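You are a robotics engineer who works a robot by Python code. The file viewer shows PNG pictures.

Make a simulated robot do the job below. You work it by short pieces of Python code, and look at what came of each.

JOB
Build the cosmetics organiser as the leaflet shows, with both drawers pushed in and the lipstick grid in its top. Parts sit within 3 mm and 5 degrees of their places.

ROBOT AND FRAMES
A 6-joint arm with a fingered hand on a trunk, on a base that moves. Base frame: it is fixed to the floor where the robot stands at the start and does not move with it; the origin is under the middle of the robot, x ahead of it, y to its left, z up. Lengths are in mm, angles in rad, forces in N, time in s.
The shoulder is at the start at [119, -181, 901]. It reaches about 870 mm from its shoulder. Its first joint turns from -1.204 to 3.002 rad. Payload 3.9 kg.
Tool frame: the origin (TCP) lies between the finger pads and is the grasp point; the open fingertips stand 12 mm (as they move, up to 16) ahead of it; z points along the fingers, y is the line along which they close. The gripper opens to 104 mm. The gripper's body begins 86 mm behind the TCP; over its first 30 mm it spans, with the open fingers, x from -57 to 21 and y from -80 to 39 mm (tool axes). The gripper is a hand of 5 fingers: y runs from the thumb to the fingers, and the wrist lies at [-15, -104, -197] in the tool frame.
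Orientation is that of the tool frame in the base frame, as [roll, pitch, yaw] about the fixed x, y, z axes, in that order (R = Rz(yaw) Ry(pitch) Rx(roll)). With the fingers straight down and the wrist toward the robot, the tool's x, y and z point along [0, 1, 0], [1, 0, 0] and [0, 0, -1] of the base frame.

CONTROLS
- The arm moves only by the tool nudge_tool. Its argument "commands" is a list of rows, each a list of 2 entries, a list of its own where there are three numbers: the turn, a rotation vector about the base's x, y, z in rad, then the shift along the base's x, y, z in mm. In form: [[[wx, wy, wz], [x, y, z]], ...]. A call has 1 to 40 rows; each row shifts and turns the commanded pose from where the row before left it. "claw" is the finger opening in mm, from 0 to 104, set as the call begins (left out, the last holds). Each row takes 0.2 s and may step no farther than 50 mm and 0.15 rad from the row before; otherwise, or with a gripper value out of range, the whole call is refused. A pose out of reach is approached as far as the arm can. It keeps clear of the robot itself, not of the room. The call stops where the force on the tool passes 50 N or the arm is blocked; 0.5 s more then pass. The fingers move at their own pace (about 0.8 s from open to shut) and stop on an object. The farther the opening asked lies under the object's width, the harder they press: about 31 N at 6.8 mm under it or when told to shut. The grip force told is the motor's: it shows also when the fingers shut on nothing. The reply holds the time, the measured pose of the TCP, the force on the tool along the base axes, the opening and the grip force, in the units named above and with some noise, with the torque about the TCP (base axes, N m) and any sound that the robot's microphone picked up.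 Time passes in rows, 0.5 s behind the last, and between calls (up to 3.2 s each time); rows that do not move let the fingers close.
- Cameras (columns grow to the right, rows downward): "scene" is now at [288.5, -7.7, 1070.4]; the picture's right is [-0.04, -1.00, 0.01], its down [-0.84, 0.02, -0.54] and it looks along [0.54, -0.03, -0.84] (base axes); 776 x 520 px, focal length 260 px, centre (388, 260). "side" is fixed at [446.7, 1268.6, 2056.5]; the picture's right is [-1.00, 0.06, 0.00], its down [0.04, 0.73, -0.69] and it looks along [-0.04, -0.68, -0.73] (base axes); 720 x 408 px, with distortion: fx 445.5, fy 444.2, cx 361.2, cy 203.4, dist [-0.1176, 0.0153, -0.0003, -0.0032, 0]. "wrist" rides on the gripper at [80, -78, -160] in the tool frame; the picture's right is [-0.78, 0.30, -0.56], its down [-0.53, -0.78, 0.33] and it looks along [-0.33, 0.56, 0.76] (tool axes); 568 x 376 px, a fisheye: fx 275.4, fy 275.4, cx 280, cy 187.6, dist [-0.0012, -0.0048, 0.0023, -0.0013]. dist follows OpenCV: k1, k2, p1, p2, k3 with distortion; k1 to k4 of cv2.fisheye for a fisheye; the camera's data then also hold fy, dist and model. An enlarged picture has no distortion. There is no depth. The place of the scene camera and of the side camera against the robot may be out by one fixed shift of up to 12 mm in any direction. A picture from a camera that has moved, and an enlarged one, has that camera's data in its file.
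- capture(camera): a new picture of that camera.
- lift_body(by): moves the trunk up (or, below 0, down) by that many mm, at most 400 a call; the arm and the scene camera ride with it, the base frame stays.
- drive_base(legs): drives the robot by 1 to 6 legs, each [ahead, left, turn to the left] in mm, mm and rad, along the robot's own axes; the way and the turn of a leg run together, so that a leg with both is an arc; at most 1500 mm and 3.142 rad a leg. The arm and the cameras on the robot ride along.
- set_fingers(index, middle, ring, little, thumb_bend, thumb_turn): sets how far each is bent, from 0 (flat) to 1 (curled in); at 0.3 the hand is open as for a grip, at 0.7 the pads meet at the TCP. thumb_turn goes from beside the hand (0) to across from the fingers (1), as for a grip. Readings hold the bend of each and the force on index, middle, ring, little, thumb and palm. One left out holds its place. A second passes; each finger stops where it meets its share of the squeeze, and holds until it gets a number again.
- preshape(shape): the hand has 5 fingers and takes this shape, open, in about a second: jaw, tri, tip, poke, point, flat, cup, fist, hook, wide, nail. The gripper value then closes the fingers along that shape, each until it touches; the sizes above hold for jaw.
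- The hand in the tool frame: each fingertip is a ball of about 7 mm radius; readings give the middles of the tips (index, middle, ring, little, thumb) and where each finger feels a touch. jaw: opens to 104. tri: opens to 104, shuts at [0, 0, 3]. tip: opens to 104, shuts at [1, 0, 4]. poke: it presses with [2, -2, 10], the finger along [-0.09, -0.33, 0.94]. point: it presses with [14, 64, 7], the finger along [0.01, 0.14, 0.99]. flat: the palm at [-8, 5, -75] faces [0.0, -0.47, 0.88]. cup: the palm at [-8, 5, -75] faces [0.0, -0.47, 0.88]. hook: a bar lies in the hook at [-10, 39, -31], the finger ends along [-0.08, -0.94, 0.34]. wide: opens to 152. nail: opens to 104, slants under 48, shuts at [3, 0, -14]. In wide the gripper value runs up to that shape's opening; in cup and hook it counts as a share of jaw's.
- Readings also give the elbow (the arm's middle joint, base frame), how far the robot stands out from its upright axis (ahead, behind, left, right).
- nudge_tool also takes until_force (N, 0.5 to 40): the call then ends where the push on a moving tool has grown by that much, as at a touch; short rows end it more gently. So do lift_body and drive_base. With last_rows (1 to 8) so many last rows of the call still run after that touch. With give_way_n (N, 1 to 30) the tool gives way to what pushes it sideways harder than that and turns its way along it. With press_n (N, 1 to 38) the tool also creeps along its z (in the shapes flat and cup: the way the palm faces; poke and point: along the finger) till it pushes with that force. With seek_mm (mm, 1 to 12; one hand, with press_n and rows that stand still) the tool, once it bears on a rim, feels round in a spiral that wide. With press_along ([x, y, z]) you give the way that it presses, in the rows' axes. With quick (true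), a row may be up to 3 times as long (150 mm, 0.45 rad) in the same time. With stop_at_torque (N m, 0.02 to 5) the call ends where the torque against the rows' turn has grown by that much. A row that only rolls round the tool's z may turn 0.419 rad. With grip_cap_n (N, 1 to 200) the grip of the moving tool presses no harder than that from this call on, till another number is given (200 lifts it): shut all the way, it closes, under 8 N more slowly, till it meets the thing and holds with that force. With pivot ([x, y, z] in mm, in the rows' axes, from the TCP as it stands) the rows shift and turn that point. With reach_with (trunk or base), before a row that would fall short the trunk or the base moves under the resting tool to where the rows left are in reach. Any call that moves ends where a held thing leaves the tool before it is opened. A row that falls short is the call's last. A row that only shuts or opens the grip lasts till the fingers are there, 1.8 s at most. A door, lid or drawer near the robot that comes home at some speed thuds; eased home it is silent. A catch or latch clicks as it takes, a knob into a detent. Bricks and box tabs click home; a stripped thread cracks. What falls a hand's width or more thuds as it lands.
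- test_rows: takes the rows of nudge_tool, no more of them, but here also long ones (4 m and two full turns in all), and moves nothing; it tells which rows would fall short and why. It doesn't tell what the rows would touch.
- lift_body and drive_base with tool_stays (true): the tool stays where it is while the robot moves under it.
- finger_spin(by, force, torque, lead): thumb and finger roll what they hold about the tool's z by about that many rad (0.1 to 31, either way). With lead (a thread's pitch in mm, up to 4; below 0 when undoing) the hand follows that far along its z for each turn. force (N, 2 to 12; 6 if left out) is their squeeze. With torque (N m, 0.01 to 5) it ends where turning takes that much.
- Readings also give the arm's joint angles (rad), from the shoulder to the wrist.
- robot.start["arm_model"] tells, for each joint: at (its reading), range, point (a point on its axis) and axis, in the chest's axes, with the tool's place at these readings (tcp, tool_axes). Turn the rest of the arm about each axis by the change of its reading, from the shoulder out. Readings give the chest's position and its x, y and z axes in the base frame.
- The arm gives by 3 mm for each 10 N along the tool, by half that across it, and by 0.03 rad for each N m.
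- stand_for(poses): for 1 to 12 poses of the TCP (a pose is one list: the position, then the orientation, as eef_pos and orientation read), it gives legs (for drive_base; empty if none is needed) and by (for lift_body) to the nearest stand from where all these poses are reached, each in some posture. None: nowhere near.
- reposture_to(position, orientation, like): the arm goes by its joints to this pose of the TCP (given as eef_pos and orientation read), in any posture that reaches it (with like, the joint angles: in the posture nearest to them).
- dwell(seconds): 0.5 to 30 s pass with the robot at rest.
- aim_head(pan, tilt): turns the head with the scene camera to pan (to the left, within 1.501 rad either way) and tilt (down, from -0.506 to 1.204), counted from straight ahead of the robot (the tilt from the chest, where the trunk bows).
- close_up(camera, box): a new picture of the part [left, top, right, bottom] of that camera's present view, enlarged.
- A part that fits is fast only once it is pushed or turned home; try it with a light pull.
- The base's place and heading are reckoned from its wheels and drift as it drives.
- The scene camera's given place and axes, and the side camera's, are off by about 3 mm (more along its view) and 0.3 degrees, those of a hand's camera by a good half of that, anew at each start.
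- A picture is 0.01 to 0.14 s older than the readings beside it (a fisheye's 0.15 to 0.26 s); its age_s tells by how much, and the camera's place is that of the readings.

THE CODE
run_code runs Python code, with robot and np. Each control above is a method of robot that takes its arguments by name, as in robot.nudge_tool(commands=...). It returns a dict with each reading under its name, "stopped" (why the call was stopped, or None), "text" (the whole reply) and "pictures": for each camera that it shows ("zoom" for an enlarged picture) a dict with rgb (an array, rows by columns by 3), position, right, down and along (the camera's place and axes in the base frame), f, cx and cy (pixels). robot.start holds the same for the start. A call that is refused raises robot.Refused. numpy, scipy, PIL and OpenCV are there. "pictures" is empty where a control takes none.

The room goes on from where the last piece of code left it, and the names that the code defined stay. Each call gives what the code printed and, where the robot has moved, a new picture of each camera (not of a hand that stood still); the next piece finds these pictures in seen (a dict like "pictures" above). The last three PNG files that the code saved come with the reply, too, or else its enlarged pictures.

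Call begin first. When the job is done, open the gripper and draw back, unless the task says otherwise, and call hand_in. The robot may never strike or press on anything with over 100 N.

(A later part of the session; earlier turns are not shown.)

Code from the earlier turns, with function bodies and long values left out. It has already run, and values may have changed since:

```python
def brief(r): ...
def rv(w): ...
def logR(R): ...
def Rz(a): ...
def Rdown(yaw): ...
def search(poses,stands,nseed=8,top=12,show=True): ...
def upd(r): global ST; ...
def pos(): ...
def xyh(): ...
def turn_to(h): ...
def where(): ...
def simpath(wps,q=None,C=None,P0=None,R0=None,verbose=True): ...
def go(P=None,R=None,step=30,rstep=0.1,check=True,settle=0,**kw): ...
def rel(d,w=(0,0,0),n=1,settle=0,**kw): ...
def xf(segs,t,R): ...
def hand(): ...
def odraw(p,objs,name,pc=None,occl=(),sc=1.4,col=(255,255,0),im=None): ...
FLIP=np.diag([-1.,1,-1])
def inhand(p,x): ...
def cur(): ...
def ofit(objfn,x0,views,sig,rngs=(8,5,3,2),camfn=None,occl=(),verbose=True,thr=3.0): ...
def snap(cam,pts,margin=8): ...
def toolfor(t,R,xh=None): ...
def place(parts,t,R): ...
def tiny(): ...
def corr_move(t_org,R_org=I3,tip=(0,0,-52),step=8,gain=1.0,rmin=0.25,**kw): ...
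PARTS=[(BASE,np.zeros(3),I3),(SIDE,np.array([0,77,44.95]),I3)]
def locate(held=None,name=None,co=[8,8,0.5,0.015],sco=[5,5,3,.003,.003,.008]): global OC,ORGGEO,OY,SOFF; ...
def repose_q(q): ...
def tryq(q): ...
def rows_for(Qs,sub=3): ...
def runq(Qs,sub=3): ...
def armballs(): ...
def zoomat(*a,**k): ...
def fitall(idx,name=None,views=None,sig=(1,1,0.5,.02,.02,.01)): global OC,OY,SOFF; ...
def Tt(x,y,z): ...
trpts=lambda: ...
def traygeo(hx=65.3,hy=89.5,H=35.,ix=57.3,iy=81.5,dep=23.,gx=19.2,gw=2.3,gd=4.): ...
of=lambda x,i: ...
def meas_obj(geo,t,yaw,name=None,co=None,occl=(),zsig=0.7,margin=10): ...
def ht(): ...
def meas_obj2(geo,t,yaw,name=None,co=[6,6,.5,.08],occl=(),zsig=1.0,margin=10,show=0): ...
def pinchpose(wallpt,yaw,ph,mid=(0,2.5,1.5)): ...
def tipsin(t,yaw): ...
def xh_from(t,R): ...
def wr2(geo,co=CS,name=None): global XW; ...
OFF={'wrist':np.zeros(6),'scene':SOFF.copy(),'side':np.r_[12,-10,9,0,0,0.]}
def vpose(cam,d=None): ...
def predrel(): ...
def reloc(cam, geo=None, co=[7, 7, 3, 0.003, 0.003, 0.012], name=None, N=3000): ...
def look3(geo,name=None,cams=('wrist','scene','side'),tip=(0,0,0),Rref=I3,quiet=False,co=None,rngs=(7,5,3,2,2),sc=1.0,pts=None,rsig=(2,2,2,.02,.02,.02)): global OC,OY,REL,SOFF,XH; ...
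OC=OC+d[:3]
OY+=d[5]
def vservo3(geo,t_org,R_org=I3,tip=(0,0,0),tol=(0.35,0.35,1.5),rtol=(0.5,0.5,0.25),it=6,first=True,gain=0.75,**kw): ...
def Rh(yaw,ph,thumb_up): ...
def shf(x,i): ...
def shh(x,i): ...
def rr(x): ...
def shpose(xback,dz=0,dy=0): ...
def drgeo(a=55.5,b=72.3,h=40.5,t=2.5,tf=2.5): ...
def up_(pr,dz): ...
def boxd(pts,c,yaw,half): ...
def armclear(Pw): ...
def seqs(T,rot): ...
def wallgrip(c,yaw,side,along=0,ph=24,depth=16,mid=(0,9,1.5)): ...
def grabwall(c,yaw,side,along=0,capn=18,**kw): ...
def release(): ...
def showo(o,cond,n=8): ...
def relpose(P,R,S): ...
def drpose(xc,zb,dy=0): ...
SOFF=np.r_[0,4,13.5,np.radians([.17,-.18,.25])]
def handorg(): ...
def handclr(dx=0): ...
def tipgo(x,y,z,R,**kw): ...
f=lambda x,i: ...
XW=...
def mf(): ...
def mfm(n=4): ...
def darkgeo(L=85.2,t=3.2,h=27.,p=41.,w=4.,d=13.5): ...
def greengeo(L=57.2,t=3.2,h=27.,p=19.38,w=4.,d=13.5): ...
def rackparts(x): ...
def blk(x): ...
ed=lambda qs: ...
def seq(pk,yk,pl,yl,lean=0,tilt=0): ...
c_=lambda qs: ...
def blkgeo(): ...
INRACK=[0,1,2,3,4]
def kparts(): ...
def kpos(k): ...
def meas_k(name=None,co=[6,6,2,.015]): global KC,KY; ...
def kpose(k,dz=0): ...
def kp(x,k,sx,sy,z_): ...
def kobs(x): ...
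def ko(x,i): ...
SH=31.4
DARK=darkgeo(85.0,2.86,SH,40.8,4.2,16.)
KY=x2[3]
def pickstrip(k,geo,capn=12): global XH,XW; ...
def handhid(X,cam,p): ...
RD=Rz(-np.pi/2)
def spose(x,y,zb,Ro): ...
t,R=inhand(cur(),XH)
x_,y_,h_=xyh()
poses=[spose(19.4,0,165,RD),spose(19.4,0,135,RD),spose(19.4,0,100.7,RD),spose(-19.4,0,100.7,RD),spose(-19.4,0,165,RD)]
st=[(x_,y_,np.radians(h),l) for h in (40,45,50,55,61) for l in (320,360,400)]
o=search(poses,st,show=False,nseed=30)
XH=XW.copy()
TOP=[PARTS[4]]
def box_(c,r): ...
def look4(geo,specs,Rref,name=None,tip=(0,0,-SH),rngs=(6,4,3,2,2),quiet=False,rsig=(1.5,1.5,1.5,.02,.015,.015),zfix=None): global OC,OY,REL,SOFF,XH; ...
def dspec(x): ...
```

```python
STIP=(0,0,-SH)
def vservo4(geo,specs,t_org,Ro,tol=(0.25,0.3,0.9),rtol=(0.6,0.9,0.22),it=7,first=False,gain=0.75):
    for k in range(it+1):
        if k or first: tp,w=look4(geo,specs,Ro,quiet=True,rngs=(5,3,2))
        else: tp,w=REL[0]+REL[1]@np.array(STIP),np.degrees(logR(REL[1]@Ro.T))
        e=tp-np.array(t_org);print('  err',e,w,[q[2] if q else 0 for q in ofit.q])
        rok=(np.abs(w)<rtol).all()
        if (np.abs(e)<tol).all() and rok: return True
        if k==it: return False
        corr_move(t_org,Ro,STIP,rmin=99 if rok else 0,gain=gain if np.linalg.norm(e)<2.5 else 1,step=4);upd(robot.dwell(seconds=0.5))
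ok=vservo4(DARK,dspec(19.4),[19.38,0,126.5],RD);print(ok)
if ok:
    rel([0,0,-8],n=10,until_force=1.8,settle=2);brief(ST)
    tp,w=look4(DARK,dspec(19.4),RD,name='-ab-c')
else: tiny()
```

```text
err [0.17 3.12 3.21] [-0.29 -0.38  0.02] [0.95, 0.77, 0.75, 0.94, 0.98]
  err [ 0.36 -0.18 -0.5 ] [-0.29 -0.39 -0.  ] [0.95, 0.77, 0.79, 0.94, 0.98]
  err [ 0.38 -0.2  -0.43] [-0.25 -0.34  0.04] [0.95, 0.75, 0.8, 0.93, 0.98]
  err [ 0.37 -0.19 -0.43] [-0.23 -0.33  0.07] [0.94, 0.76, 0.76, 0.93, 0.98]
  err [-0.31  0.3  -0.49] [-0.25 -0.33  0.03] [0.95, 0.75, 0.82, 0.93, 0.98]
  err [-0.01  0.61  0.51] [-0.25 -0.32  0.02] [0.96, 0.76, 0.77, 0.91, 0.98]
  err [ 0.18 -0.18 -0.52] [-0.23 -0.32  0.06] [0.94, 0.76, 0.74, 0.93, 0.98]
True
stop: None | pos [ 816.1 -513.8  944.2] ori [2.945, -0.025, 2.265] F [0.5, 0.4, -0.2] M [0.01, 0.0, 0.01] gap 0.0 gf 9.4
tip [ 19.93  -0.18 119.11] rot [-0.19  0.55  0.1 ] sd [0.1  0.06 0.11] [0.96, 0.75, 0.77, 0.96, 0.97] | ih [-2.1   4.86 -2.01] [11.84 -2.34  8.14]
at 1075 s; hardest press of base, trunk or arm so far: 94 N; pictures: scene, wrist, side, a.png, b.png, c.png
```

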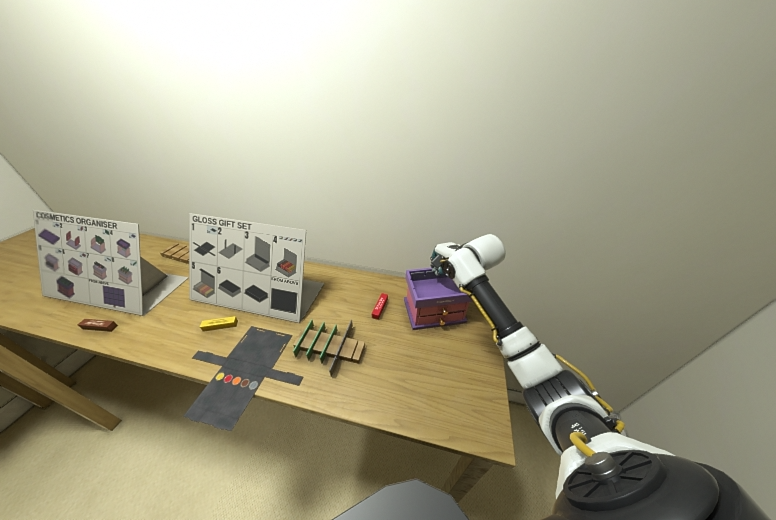

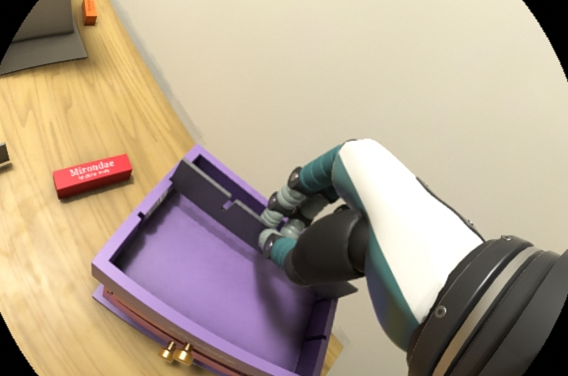

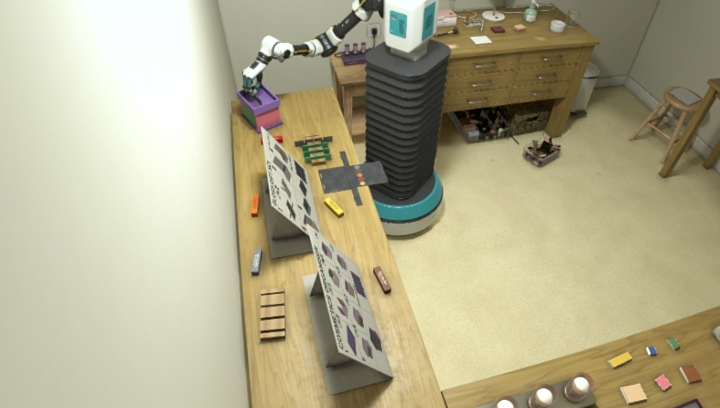

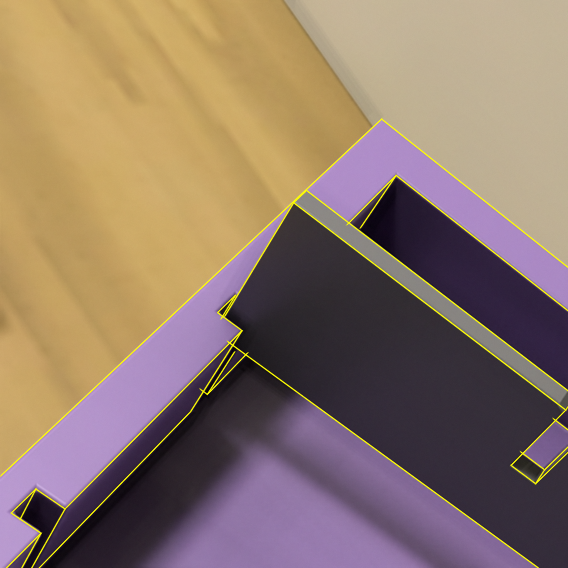

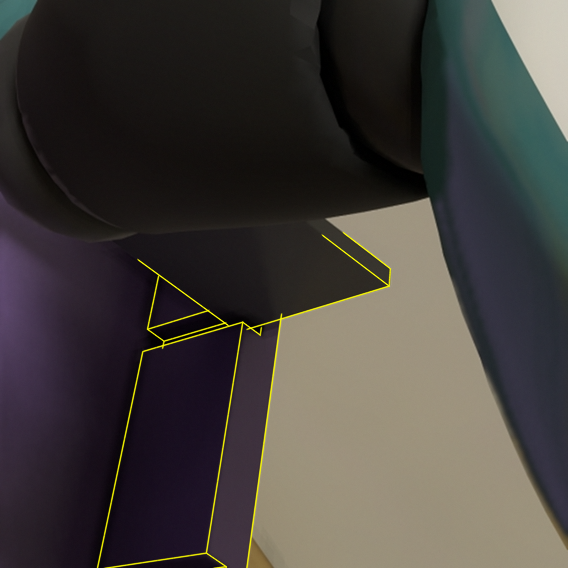

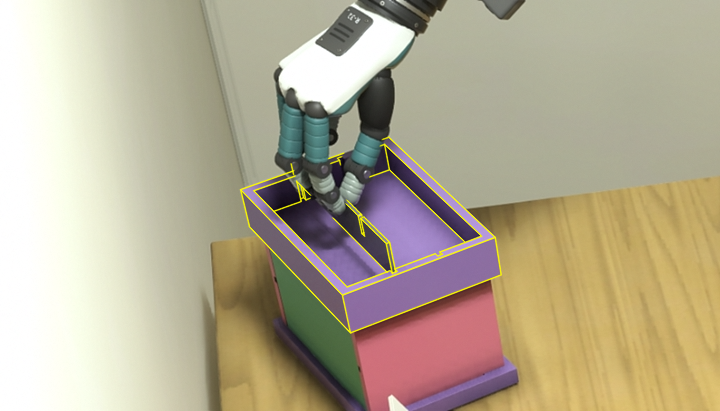

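```python
rel(Rz(OY)@np.array([-0.6,0.1,-21]),n=18,until_force=2,settle=2);brief(ST)
tp,w=look4(DARK,dspec(19.4),RD)
def letgo():
    upd(robot.set_fingers(index=0.62,middle=0.62,thumb_bend=0.65,thumb_turn=1.0));hand()
    rel([0,0,22],n=8,until_force=2);print(ST['stopped']);rel([0,0,25],n=2,settle=2)
if tp[2]<102.5:
    letgo()
    PARTS.append((DARK,np.array([19.38,0,100.66+SH]),RD));TOP.append(PARTS[-1])
    x=fitall([4,8],name='ab')
```

```text
stop: stopped in row 17: the force on the tool changed by as much as was asked; the commanded pose now lies on the row's line, as far along as the tool got | pos [ 815.5 -514.4  925.5] ori [2.945, -0.025, 2.265] F [-0.2, -0.6, 0.4] M [0.0, -0.01, 0.05] gap 0.0 gf 10.7
tip [ 19.3   -0.53 100.8 ] rot [0.1  0.13 0.02] sd [0.13 0.05 0.15] [0.95, 0.74, 0.84, 0.95, 0.95] | ih [-2.02  4.89 -2.3 ] [11.38 -2.09  8.27]
fingers gap 17.3 bend [0.62, 0.62, 0.95, 0.96, 0.65, 1.0] ff [0.0, 0.0, 0.0, 0.0, 0.1, 0.1] tips [[6.1, 18.9, 4.0], [-11.0, 18.6, 2.9], [-25.1, -6.9, -55.9], [-37.6, -8.0, -61.7], [-0.4, -13.7, 3.1]]
None
fit [(737, 0.17, 0.96), (1002, 0.18, 0.89)] 
part 4 dev [ 0.84 -0.16 -0.25] [ 0.05 -0.17  0.16]
part 8 dev [ 0.92 -0.68  0.06] [-0.03 -0.16  0.1 ]
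dorg [-2.52 -0.77 -0.66] -0.15
at 1082 s; hardest press of base, trunk or arm so far: 94 N; pictures: scene, wrist, side, a.png, b.png
```

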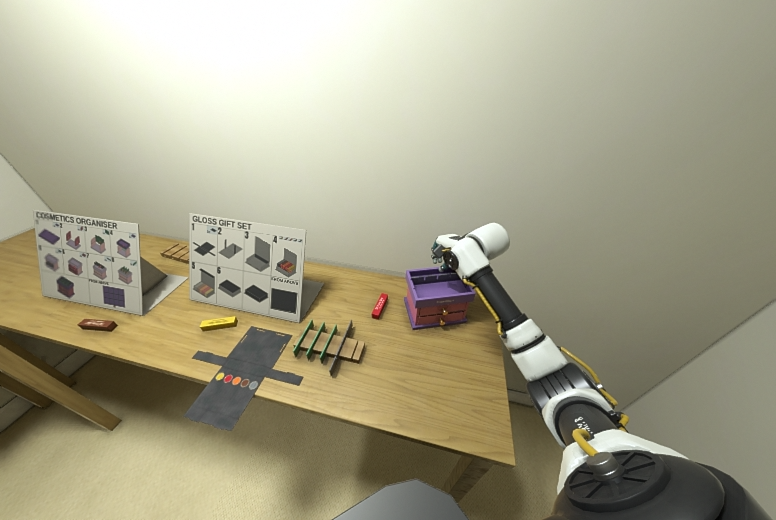

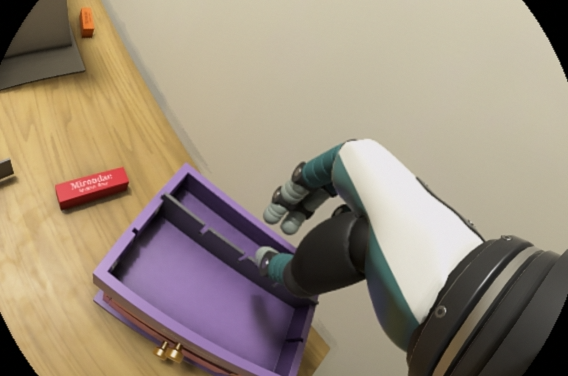

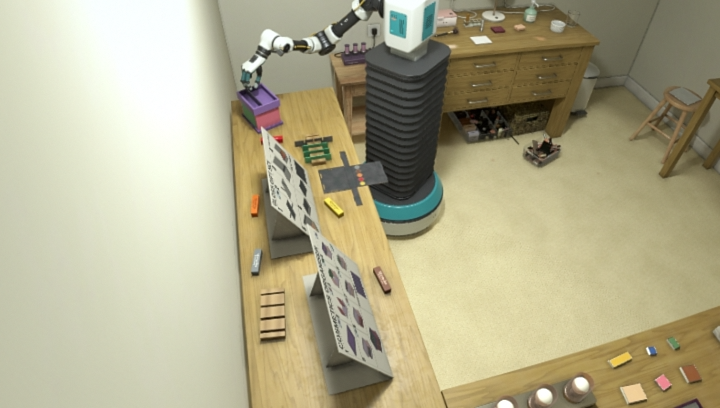

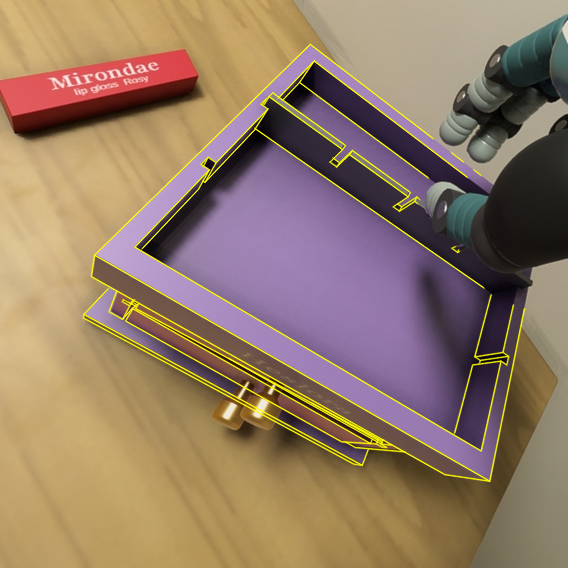

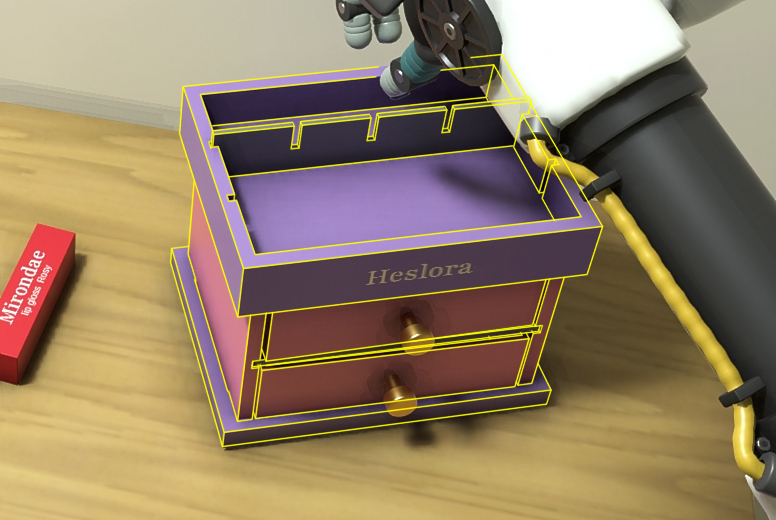

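```python
PARTS[8]=(DARK,np.array([19.38,-0.5,100.66+SH]),RD);TOP[1]=PARTS[8]
XP=np.r_[-1.5,3.5,-2.8,np.radians([3,0,5])]
wps=[(np.r_[(pos()[:2]+kpos(3)[:2])/2,985],Rdown(KY+np.pi/2-0.6)),kpose(3,150),kpose(3,55),kpose(3,0)]
ok,_=simpath(wps)
if ok:
    for w_ in wps[:3]: go(*w_,step=20,rstep=0.06)
    upd(robot.dwell(seconds=0.5));upd(robot.aim_head(pan=-0.35,tilt=0.75));where()
    meas_k('ab',co=[4,4,1.5,.012])
```

```text
sim ok mar 0.16 sg 0.34 clr 146 [ 0.42 -0.03  1.51  0.53 -1.48 -0.9 ]
robot uv [  -2.7  -631.52] hd 48.0 lift 319.0 q [ 0.45 -0.04  1.65  0.52 -1.62 -0.81] tcp uv [ 489.84 -405.42  870.3 ] elbow uv [ 241.38 -660.45  970.9 ]
coarse 0.81 fit [(637, 0.26, 0.91), (739, 0.16, 0.97)] rack [ 494.11 -363.26  816.27] 8.71 delta [ 2.51 -1.72 -1.63] soff [-1.87  1.3  11.74] sd [0.08 0.07 0.14]
at 1091 s; hardest press of base, trunk or arm so far: 94 N; pictures: scene, wrist, side, a.png, b.png
```

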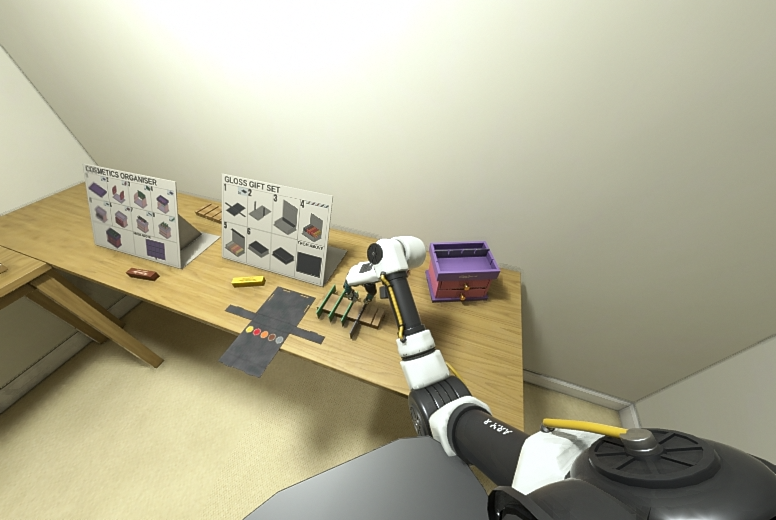

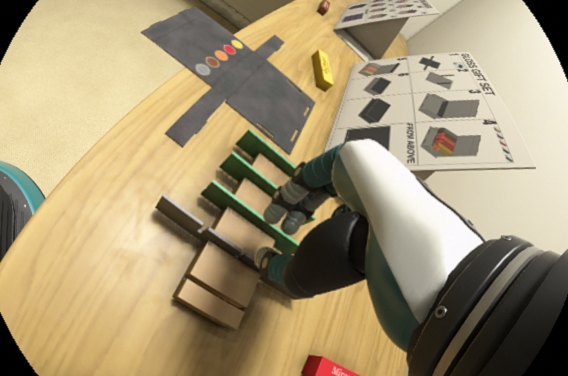

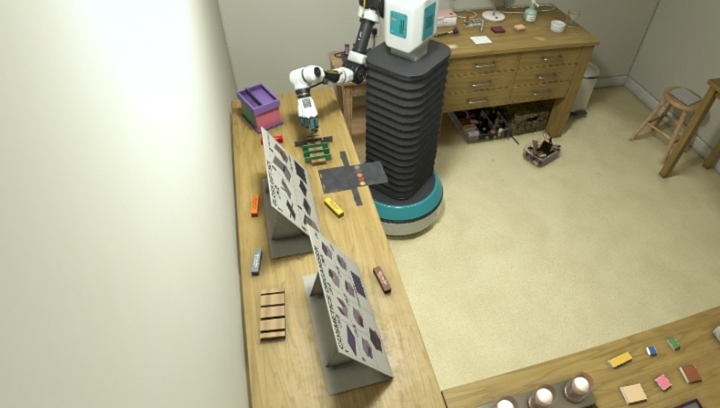

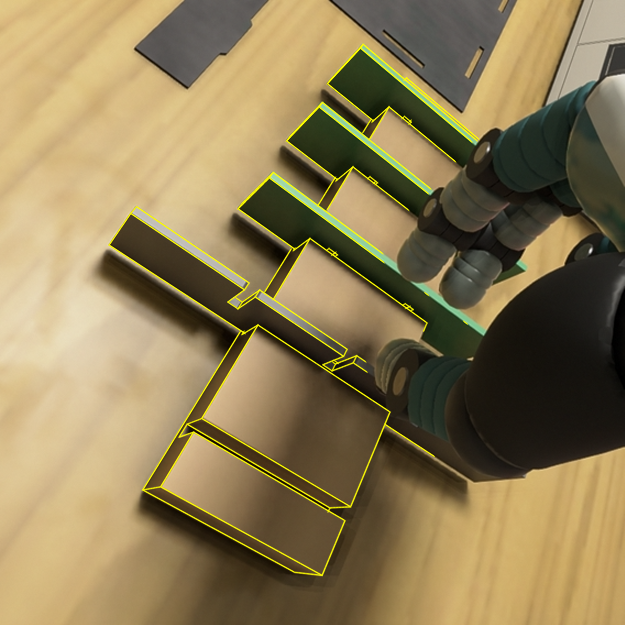

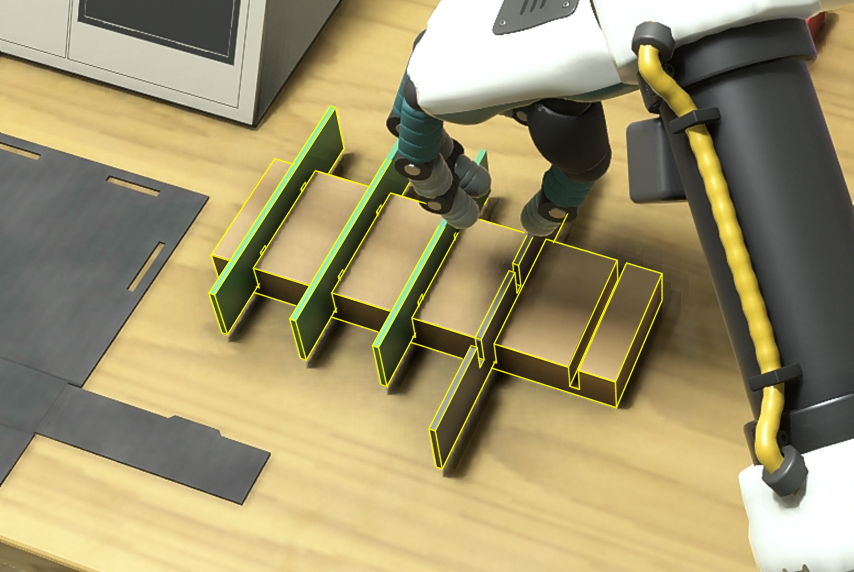

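```python
rel([0,0,15],n=1);turn_to(np.radians(59));go(*kpose(3,55),step=15,rstep=0.05,settle=2);where()
upd(robot.aim_head(pan=-0.55,tilt=0.75))
upd(robot.set_fingers(index=0.605,middle=0.605,thumb_bend=0.64,thumb_turn=1.0))
meas_k(co=[4,4,1.5,.012])
def pickstrip(k,geo,capn=12):
    global XW,XH
    go(*kpose(k,20),settle=1);print(tipsin(kpos(k),KY)[[0,1,4]].round(1).tolist())
    go(*kpose(k,0),step=2,until_force=1.8,settle=2,grip_cap_n=capn);brief(ST);print(tipsin(kpos(k),KY)[[0,1,4]].round(1).tolist())
    upd(robot.set_fingers(index=0.655,middle=0.655,thumb_bend=0.69,thumb_turn=1.0))
    upd(robot.set_fingers(index=0.78,middle=0.78,thumb_bend=0.79,thumb_turn=1.0));upd(robot.dwell(seconds=0.5));ht();print(tipsin(kpos(k),KY)[[0,1,4]].round(1).tolist())
    XW=xh_from(kpos(k),Rz(KY));XW[3:]=np.radians([8,-1,7])
    rel([0,0,24],n=12,until_force=4);brief(ST)
    if ST['stopped']: return False
    rel([0,0,26],n=4,settle=3);ht();INRACK.remove(k)
    wr2(geo,co=[1.5,2,1.5,.08,.03,.04],name='ab');XH=XW.copy();return True
pickstrip(3,DARK)
```

```text
robot uv [  -2.18 -638.93] hd 58.9 lift 319.0 q [ 0.29  0.27  1.83  0.72 -1.52 -0.6 ] tcp uv [ 491.81 -406.37  870.  ] elbow uv [ 286.95 -717.02  965.9 ]
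coarse 0.71 fit [(622, 0.29, 0.91), (754, 0.17, 0.97)] rack [ 492.71 -360.95  816.34] 8.72 delta [-1.78  2.03  0.07] soff [-0.82  0.1  11.65] sd [0.08 0.08 0.14]
[[-10.2, 16.6, 14.0], [7.6, 18.2, 14.5], [-1.2, -19.0, 13.2]]
STOPPED: stopped in row 12: the force on the tool changed by as much as was asked; the commanded pose now lies on the row's line, as far along as the tool got
stop: stopped in row 12: the force on the tool changed by as much as was asked; the commanded pose now lies on the row's line, as far along as the tool got | pos [ 554.  -312.6  815.1] ori [3.088, 0.002, -2.902] F [1.2, -0.5, 0.7] M [-0.04, -0.01, 0.0] gap 20.7 gf 0.6
[[-8.8, 16.7, -4.5], [9.0, 18.3, -4.0], [0.1, -18.9, -5.3]]
fingers gap 0.0 bend [0.68, 0.69, 0.95, 0.96, 0.72, 1.0] ff [5.6, 5.5, 0.1, 0.1, 11.8, 0.0] tips [[7.3, 12.3, 3.3], [-11.2, 9.5, 2.0], [-25.1, -6.9, -55.9], [-37.6, -8.0, -61.7], [2.6, -0.7, -0.2]]
   F [0.3, -0.82, 0.08] M [-0.01, -0.02, 0.0] [[8.1, 6.9, 1.8], [-11.3, 6.4, 0.6], None, None, [1.7, 4.0, 1.2]]
[[-7.6, 7.8, -4.3], [11.1, 6.6, -3.1], [-1.8, -4.9, -1.5]]
stop: None | pos [ 553.7 -313.7  839.3] ori [3.088, 0.002, -2.902] F [0.4, -0.2, -0.6] M [0.02, 0.0, -0.01] gap 0.0 gf 11.1
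fingers gap 0.0 bend [0.67, 0.7, 0.95, 0.96, 0.72, 1.0] ff [6.6, 4.3, 0.1, 0.1, 10.7, 0.0] tips [[8.0, 12.6, 2.7], [-11.4, 9.8, 1.2], [-25.1, -6.9, -55.9], [-37.6, -8.0, -61.7], [3.2, -0.4, -0.4]]
   F [-0.01, -0.2, -0.17] M [0.0, -0.01, -0.04] [[8.5, 8.2, 2.0], [-10.0, 5.2, 1.6], None, None, [1.9, 4.1, 1.0]]
1106.9 ih [-1.15  5.71 -4.02] [10.54 -0.89  9.49] world [ 552.75 -307.36  866.9 ] ypr [ 4.27 -1.29 -7.32] [(204, 0.1, 0.97), (112, 0.24, 0.97)]
at 1107 s; hardest press of base, trunk or arm so far: 94 N; pictures: scene, wrist, side, a.png, b.png
```

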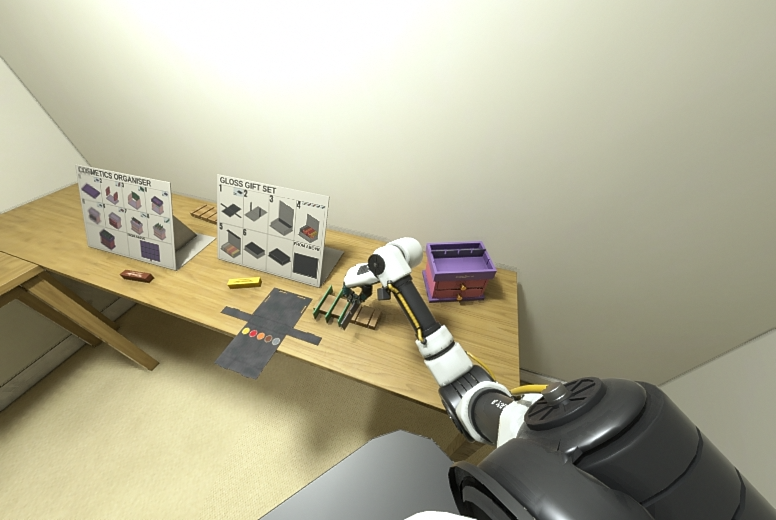

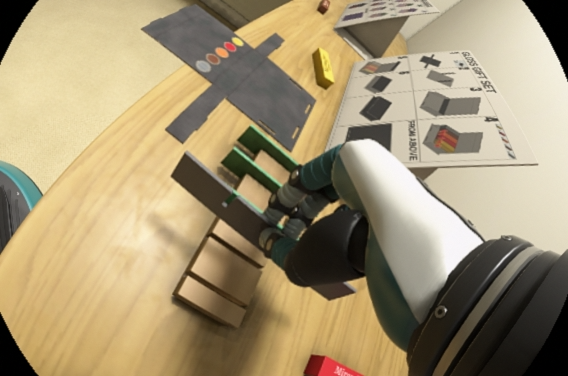

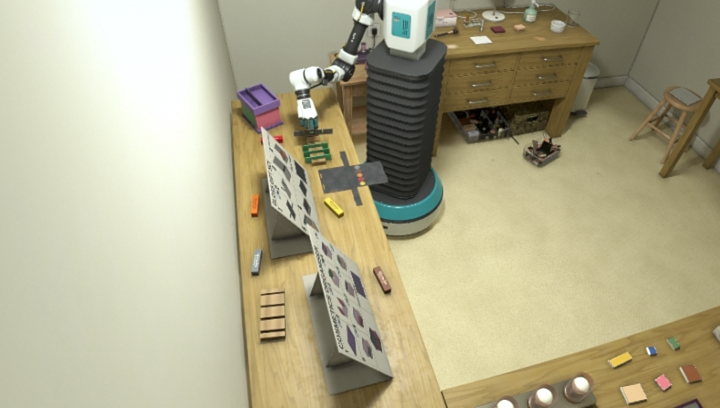

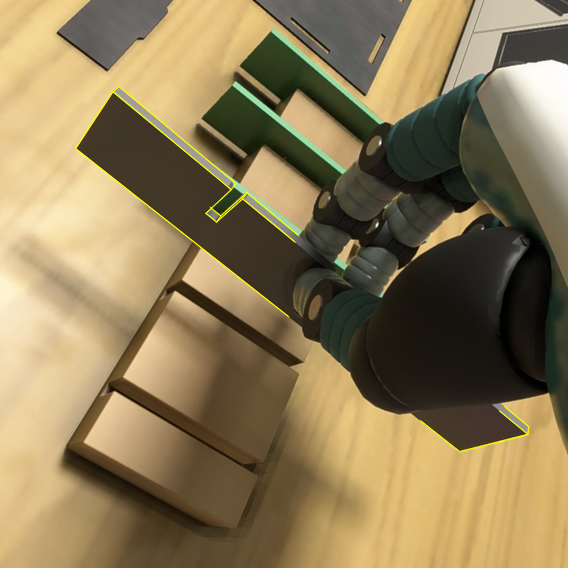

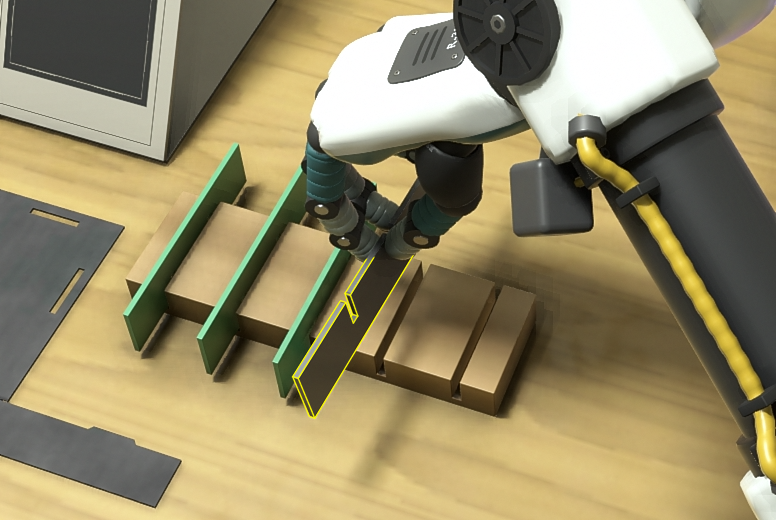

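```python
t,R=inhand(cur(),XH)
go(*toolfor(np.r_[t[:2],985],Rz(KY-0.1)),step=15,rstep=0.04);turn_to(np.radians(47));where()
upd(robot.aim_head(pan=-0.45,tilt=0.65))
go(*spose(-19.4,0,160,RD),step=15,rstep=0.05,settle=2);where()
wr2(DARK,co=[1,1.5,1,.05,.01,.02]);XH=XW.copy()
locate(held=DARK,co=[5,5,1,.012])
OFF['wrist']=np.zeros(6);OFF['scene']=SOFF.copy()
go(*spose(-19.4,0,131,RD),step=8,settle=2,until_force=2)
reloc('side',DARK,co=[6,6,4,.003,.003,.012])
tp,w=look4(DARK,dspec(-19.4),RD,name='ab--c')
if min(q[2] for q in ofit.q)>0.55 and abs(tp[0]+19.4)<4 and abs(tp[1])<5:
    ok=vservo4(DARK,dspec(-19.4),[-19.38,-0.1,126.5],RD,tol=(0.3,0.35,1.0));print(ok)
    if ok:
        rel([0,0,-8],n=10,until_force=1.8,settle=2);brief(ST)
        tp,w=look4(DARK,dspec(-19.4),RD,name='-ab-c')
```

```text
robot uv [   0.62 -638.  ] hd 46.8 lift 319.0 q [ 0.36  0.42  2.04  0.93 -1.55 -0.37] tcp uv [ 529.93 -512.1   981.4 ] elbow uv [ 301.93 -799.07  984.1 ]
robot uv [   0.62 -638.  ] hd 46.8 lift 319.0 q [ 0.24  0.76  1.89  0.56 -1.22  0.33] tcp uv [ 675.02 -662.48  980.9 ] elbow uv [ 319.29 -904.49 1031.9 ]
1115.6 ih [-1.06  6.13 -3.6 ] [11.12 -1.31 10.26] world [ 783.12 -531.63  985.48] ypr [-59.54  -0.59  -0.64] [(211, 0.11, 0.98), (113, 0.22, 0.92)]
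fit [(560, 0.23, 0.81)] coarse 0.81 org [ 802.16 -522.64  796.85] 31.3 delta [1.49 0.36 0.97]
fit [(894, 0.27, 0.88)] coarse 0.78 SOFF [-3.63  1.51 11.72] [0.25 0.03 0.21]
fit [(468, 0.24, 0.92)] side coarse 0.82 [15.04 28.06 10.64] [0.06 0.14 1.3 ]
tip [-19.68   2.04 130.41] rot [ 0.44 -0.1   0.33] sd [0.1  0.06 0.1 ] [0.97, 0.78, 0.68, 0.94, 0.98] | ih [-1.13  5.84 -4.02] [11.03 -1.12 10.21]
  err [-0.3   2.14  3.91] [ 0.44 -0.1   0.33] [0.97, 0.78, 0.68, 0.94, 0.98]
  err [-0.86  0.78  0.71] [-0.03  0.08 -0.24] [0.98, 0.72, 0.65, 0.95, 0.98]
  err [ 0.14  0.71 -0.07] [-0.01  0.1  -0.21] [0.97, 0.7, 0.71, 0.97, 0.98]
  err [ 0.   -0.15  0.14] [-0.05  0.05 -0.23] [0.97, 0.76, 0.67, 0.95, 0.98]
  err [0.36 0.11 0.45] [-0.11 -0.36  0.24] [0.97, 0.76, 0.64, 0.93, 0.98]
  err [-0.13  0.26  0.47] [ 0.06  0.21 -0.22] [0.98, 0.74, 0.69, 0.93, 0.98]
  err [-0.06  0.52 -0.41] [ 0.06  0.24 -0.25] [0.97, 0.69, 0.69, 0.95, 0.98]
  err [ 0.16 -0.16 -0.12] [-0.02 -0.27  0.23] [0.97, 0.77, 0.72, 0.93, 0.97]
False
at 1125 s; hardest press of base, trunk or arm so far: 94 N; pictures: scene, wrist, side, a.png, b.png, c.png
```

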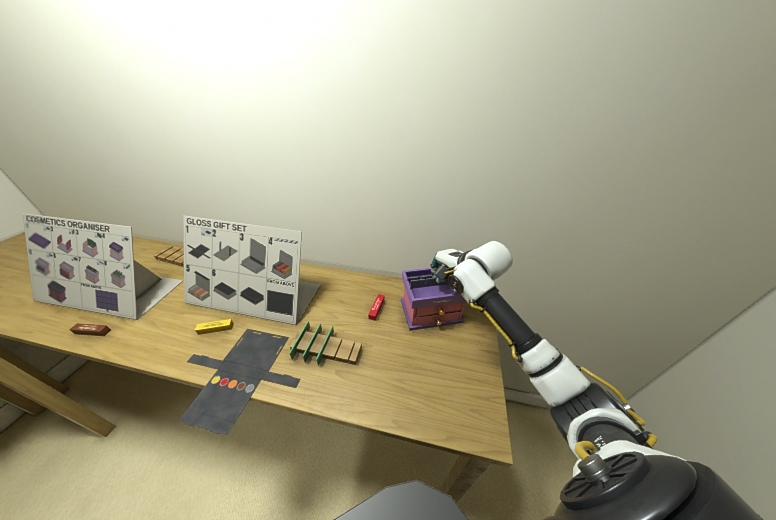

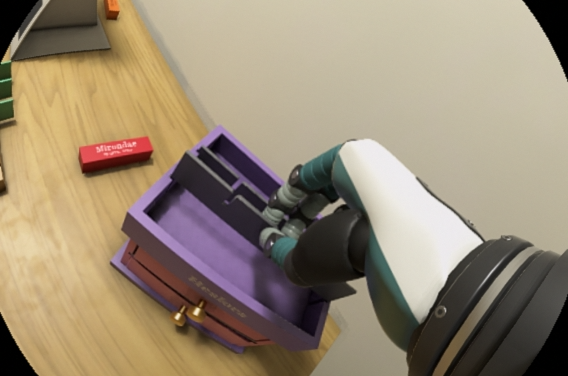

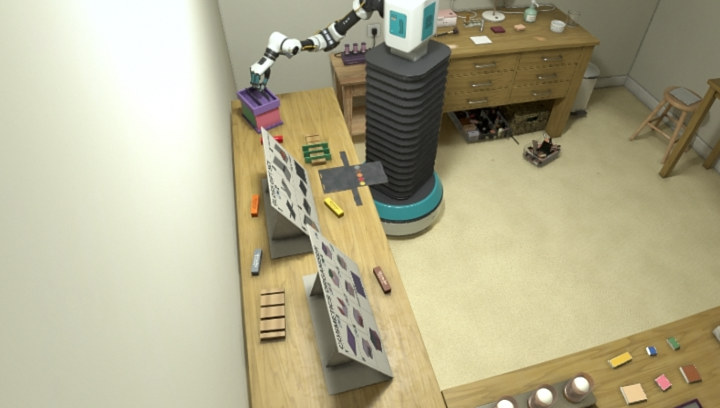

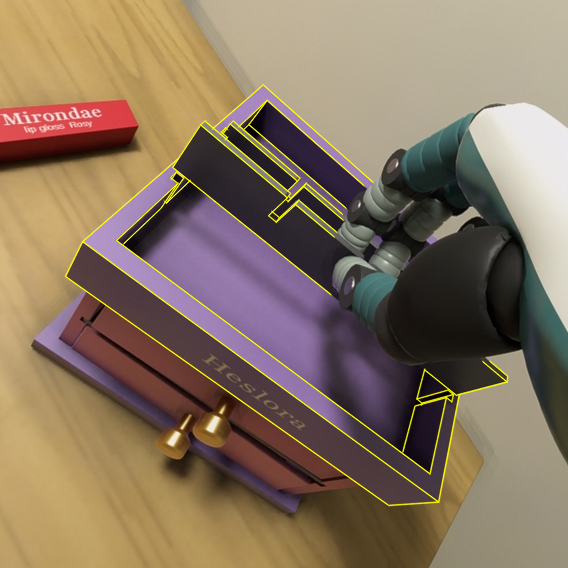

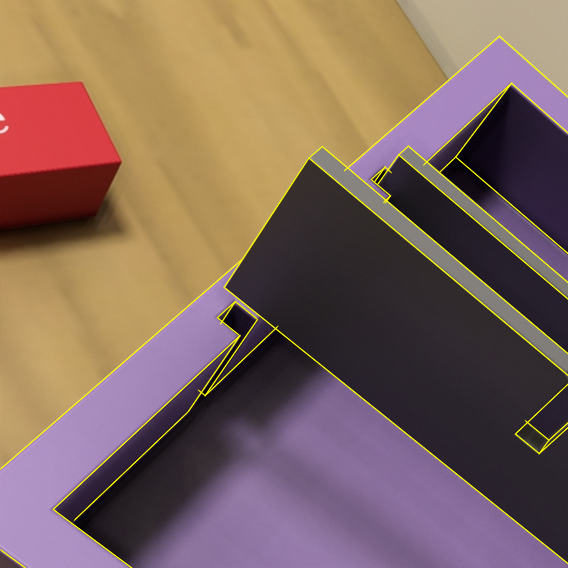

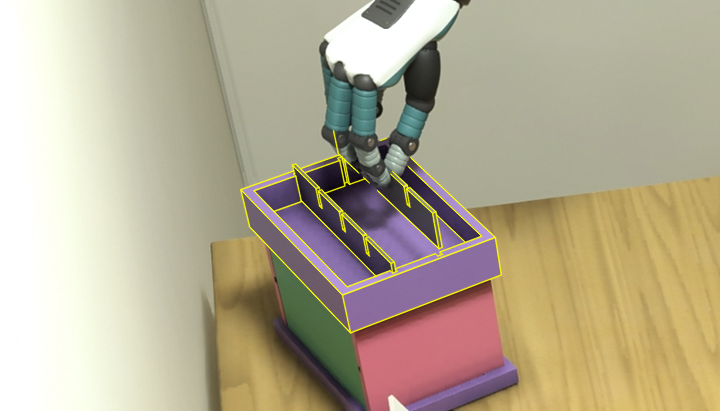

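```python
rel(Rz(OY)@np.array([-0.2,0,-8]),n=10,until_force=1.8,settle=2);brief(ST)
tp,w=look4(DARK,dspec(-19.4),RD,name='-ab-c')
if tp[2]<121 and abs(w[0])<1.2 and abs(w[1])<3:
    rel(Rz(OY)@np.array([-19.38-tp[0],-0.2-tp[1],98-tp[2]]),n=18,until_force=2,settle=2);brief(ST)
    tp,w=look4(DARK,dspec(-19.4),RD)
    if tp[2]<102.5:
        letgo()
        PARTS.append((DARK,np.array([-19.38,tp[1],100.66+SH]),RD));TOP.append(PARTS[-1])
        x=fitall([4,8,9],name='ab')
```

```text
stop: None | pos [ 783.3 -537.   942. ] ori [2.943, -0.005, 2.303] F [0.2, 0.1, -0.4] M [0.03, -0.04, 0.06] gap 0.0 gf 10.9
tip [-19.4   -0.18 118.83] rot [-0.06 -0.28  0.13] sd [0.1  0.06 0.11] [0.98, 0.77, 0.79, 0.95, 0.97] | ih [-1.04  5.93 -3.93] [11.08 -1.24 10.38]
stop: stopped in row 18: the force on the tool changed by as much as was asked; the commanded pose now lies on the row's line, as far along as the tool got | pos [ 782.  -535.4  922.8] ori [2.944, -0.005, 2.303] F [0.0, -0.1, 0.0] M [0.04, 0.01, 0.01] gap 0.0 gf 11.0
tip [-19.45  -0.46 100.78] rot [0.07 0.09 0.22] sd [0.14 0.05 0.15] [0.97, 0.81, 0.81, 0.97, 0.98] | ih [-1.05  6.01 -4.1 ] [11.38 -1.04 10.32]
fingers gap 16.5 bend [0.63, 0.63, 0.95, 0.96, 0.65, 1.0] ff [0.0, 0.1, 0.0, 0.1, 0.0, 0.0] tips [[5.5, 17.4, 2.2], [-11.1, 16.7, 2.8], [-25.1, -6.9, -55.9], [-37.6, -8.0, -61.7], [0.1, -13.9, 2.9]]
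None
fit [(947, 0.14, 0.92), (1102, 0.18, 0.9)] 
part 4 dev [ 0.54 -0.14 -0.04] [-0.02 -0.18  0.04]
part 8 dev [ 0.66 -0.24  0.18] [-0.06 -0.21 -0.02]
part 9 dev [ 0.97 -0.2   0.09] [-0.03 -0.2   0.01]
dorg [-0.13 -1.59 -0.27] -0.14
at 1136 s; hardest press of base, trunk or arm so far: 94 N; pictures: scene, wrist, side, c.png, a.png, b.png
```

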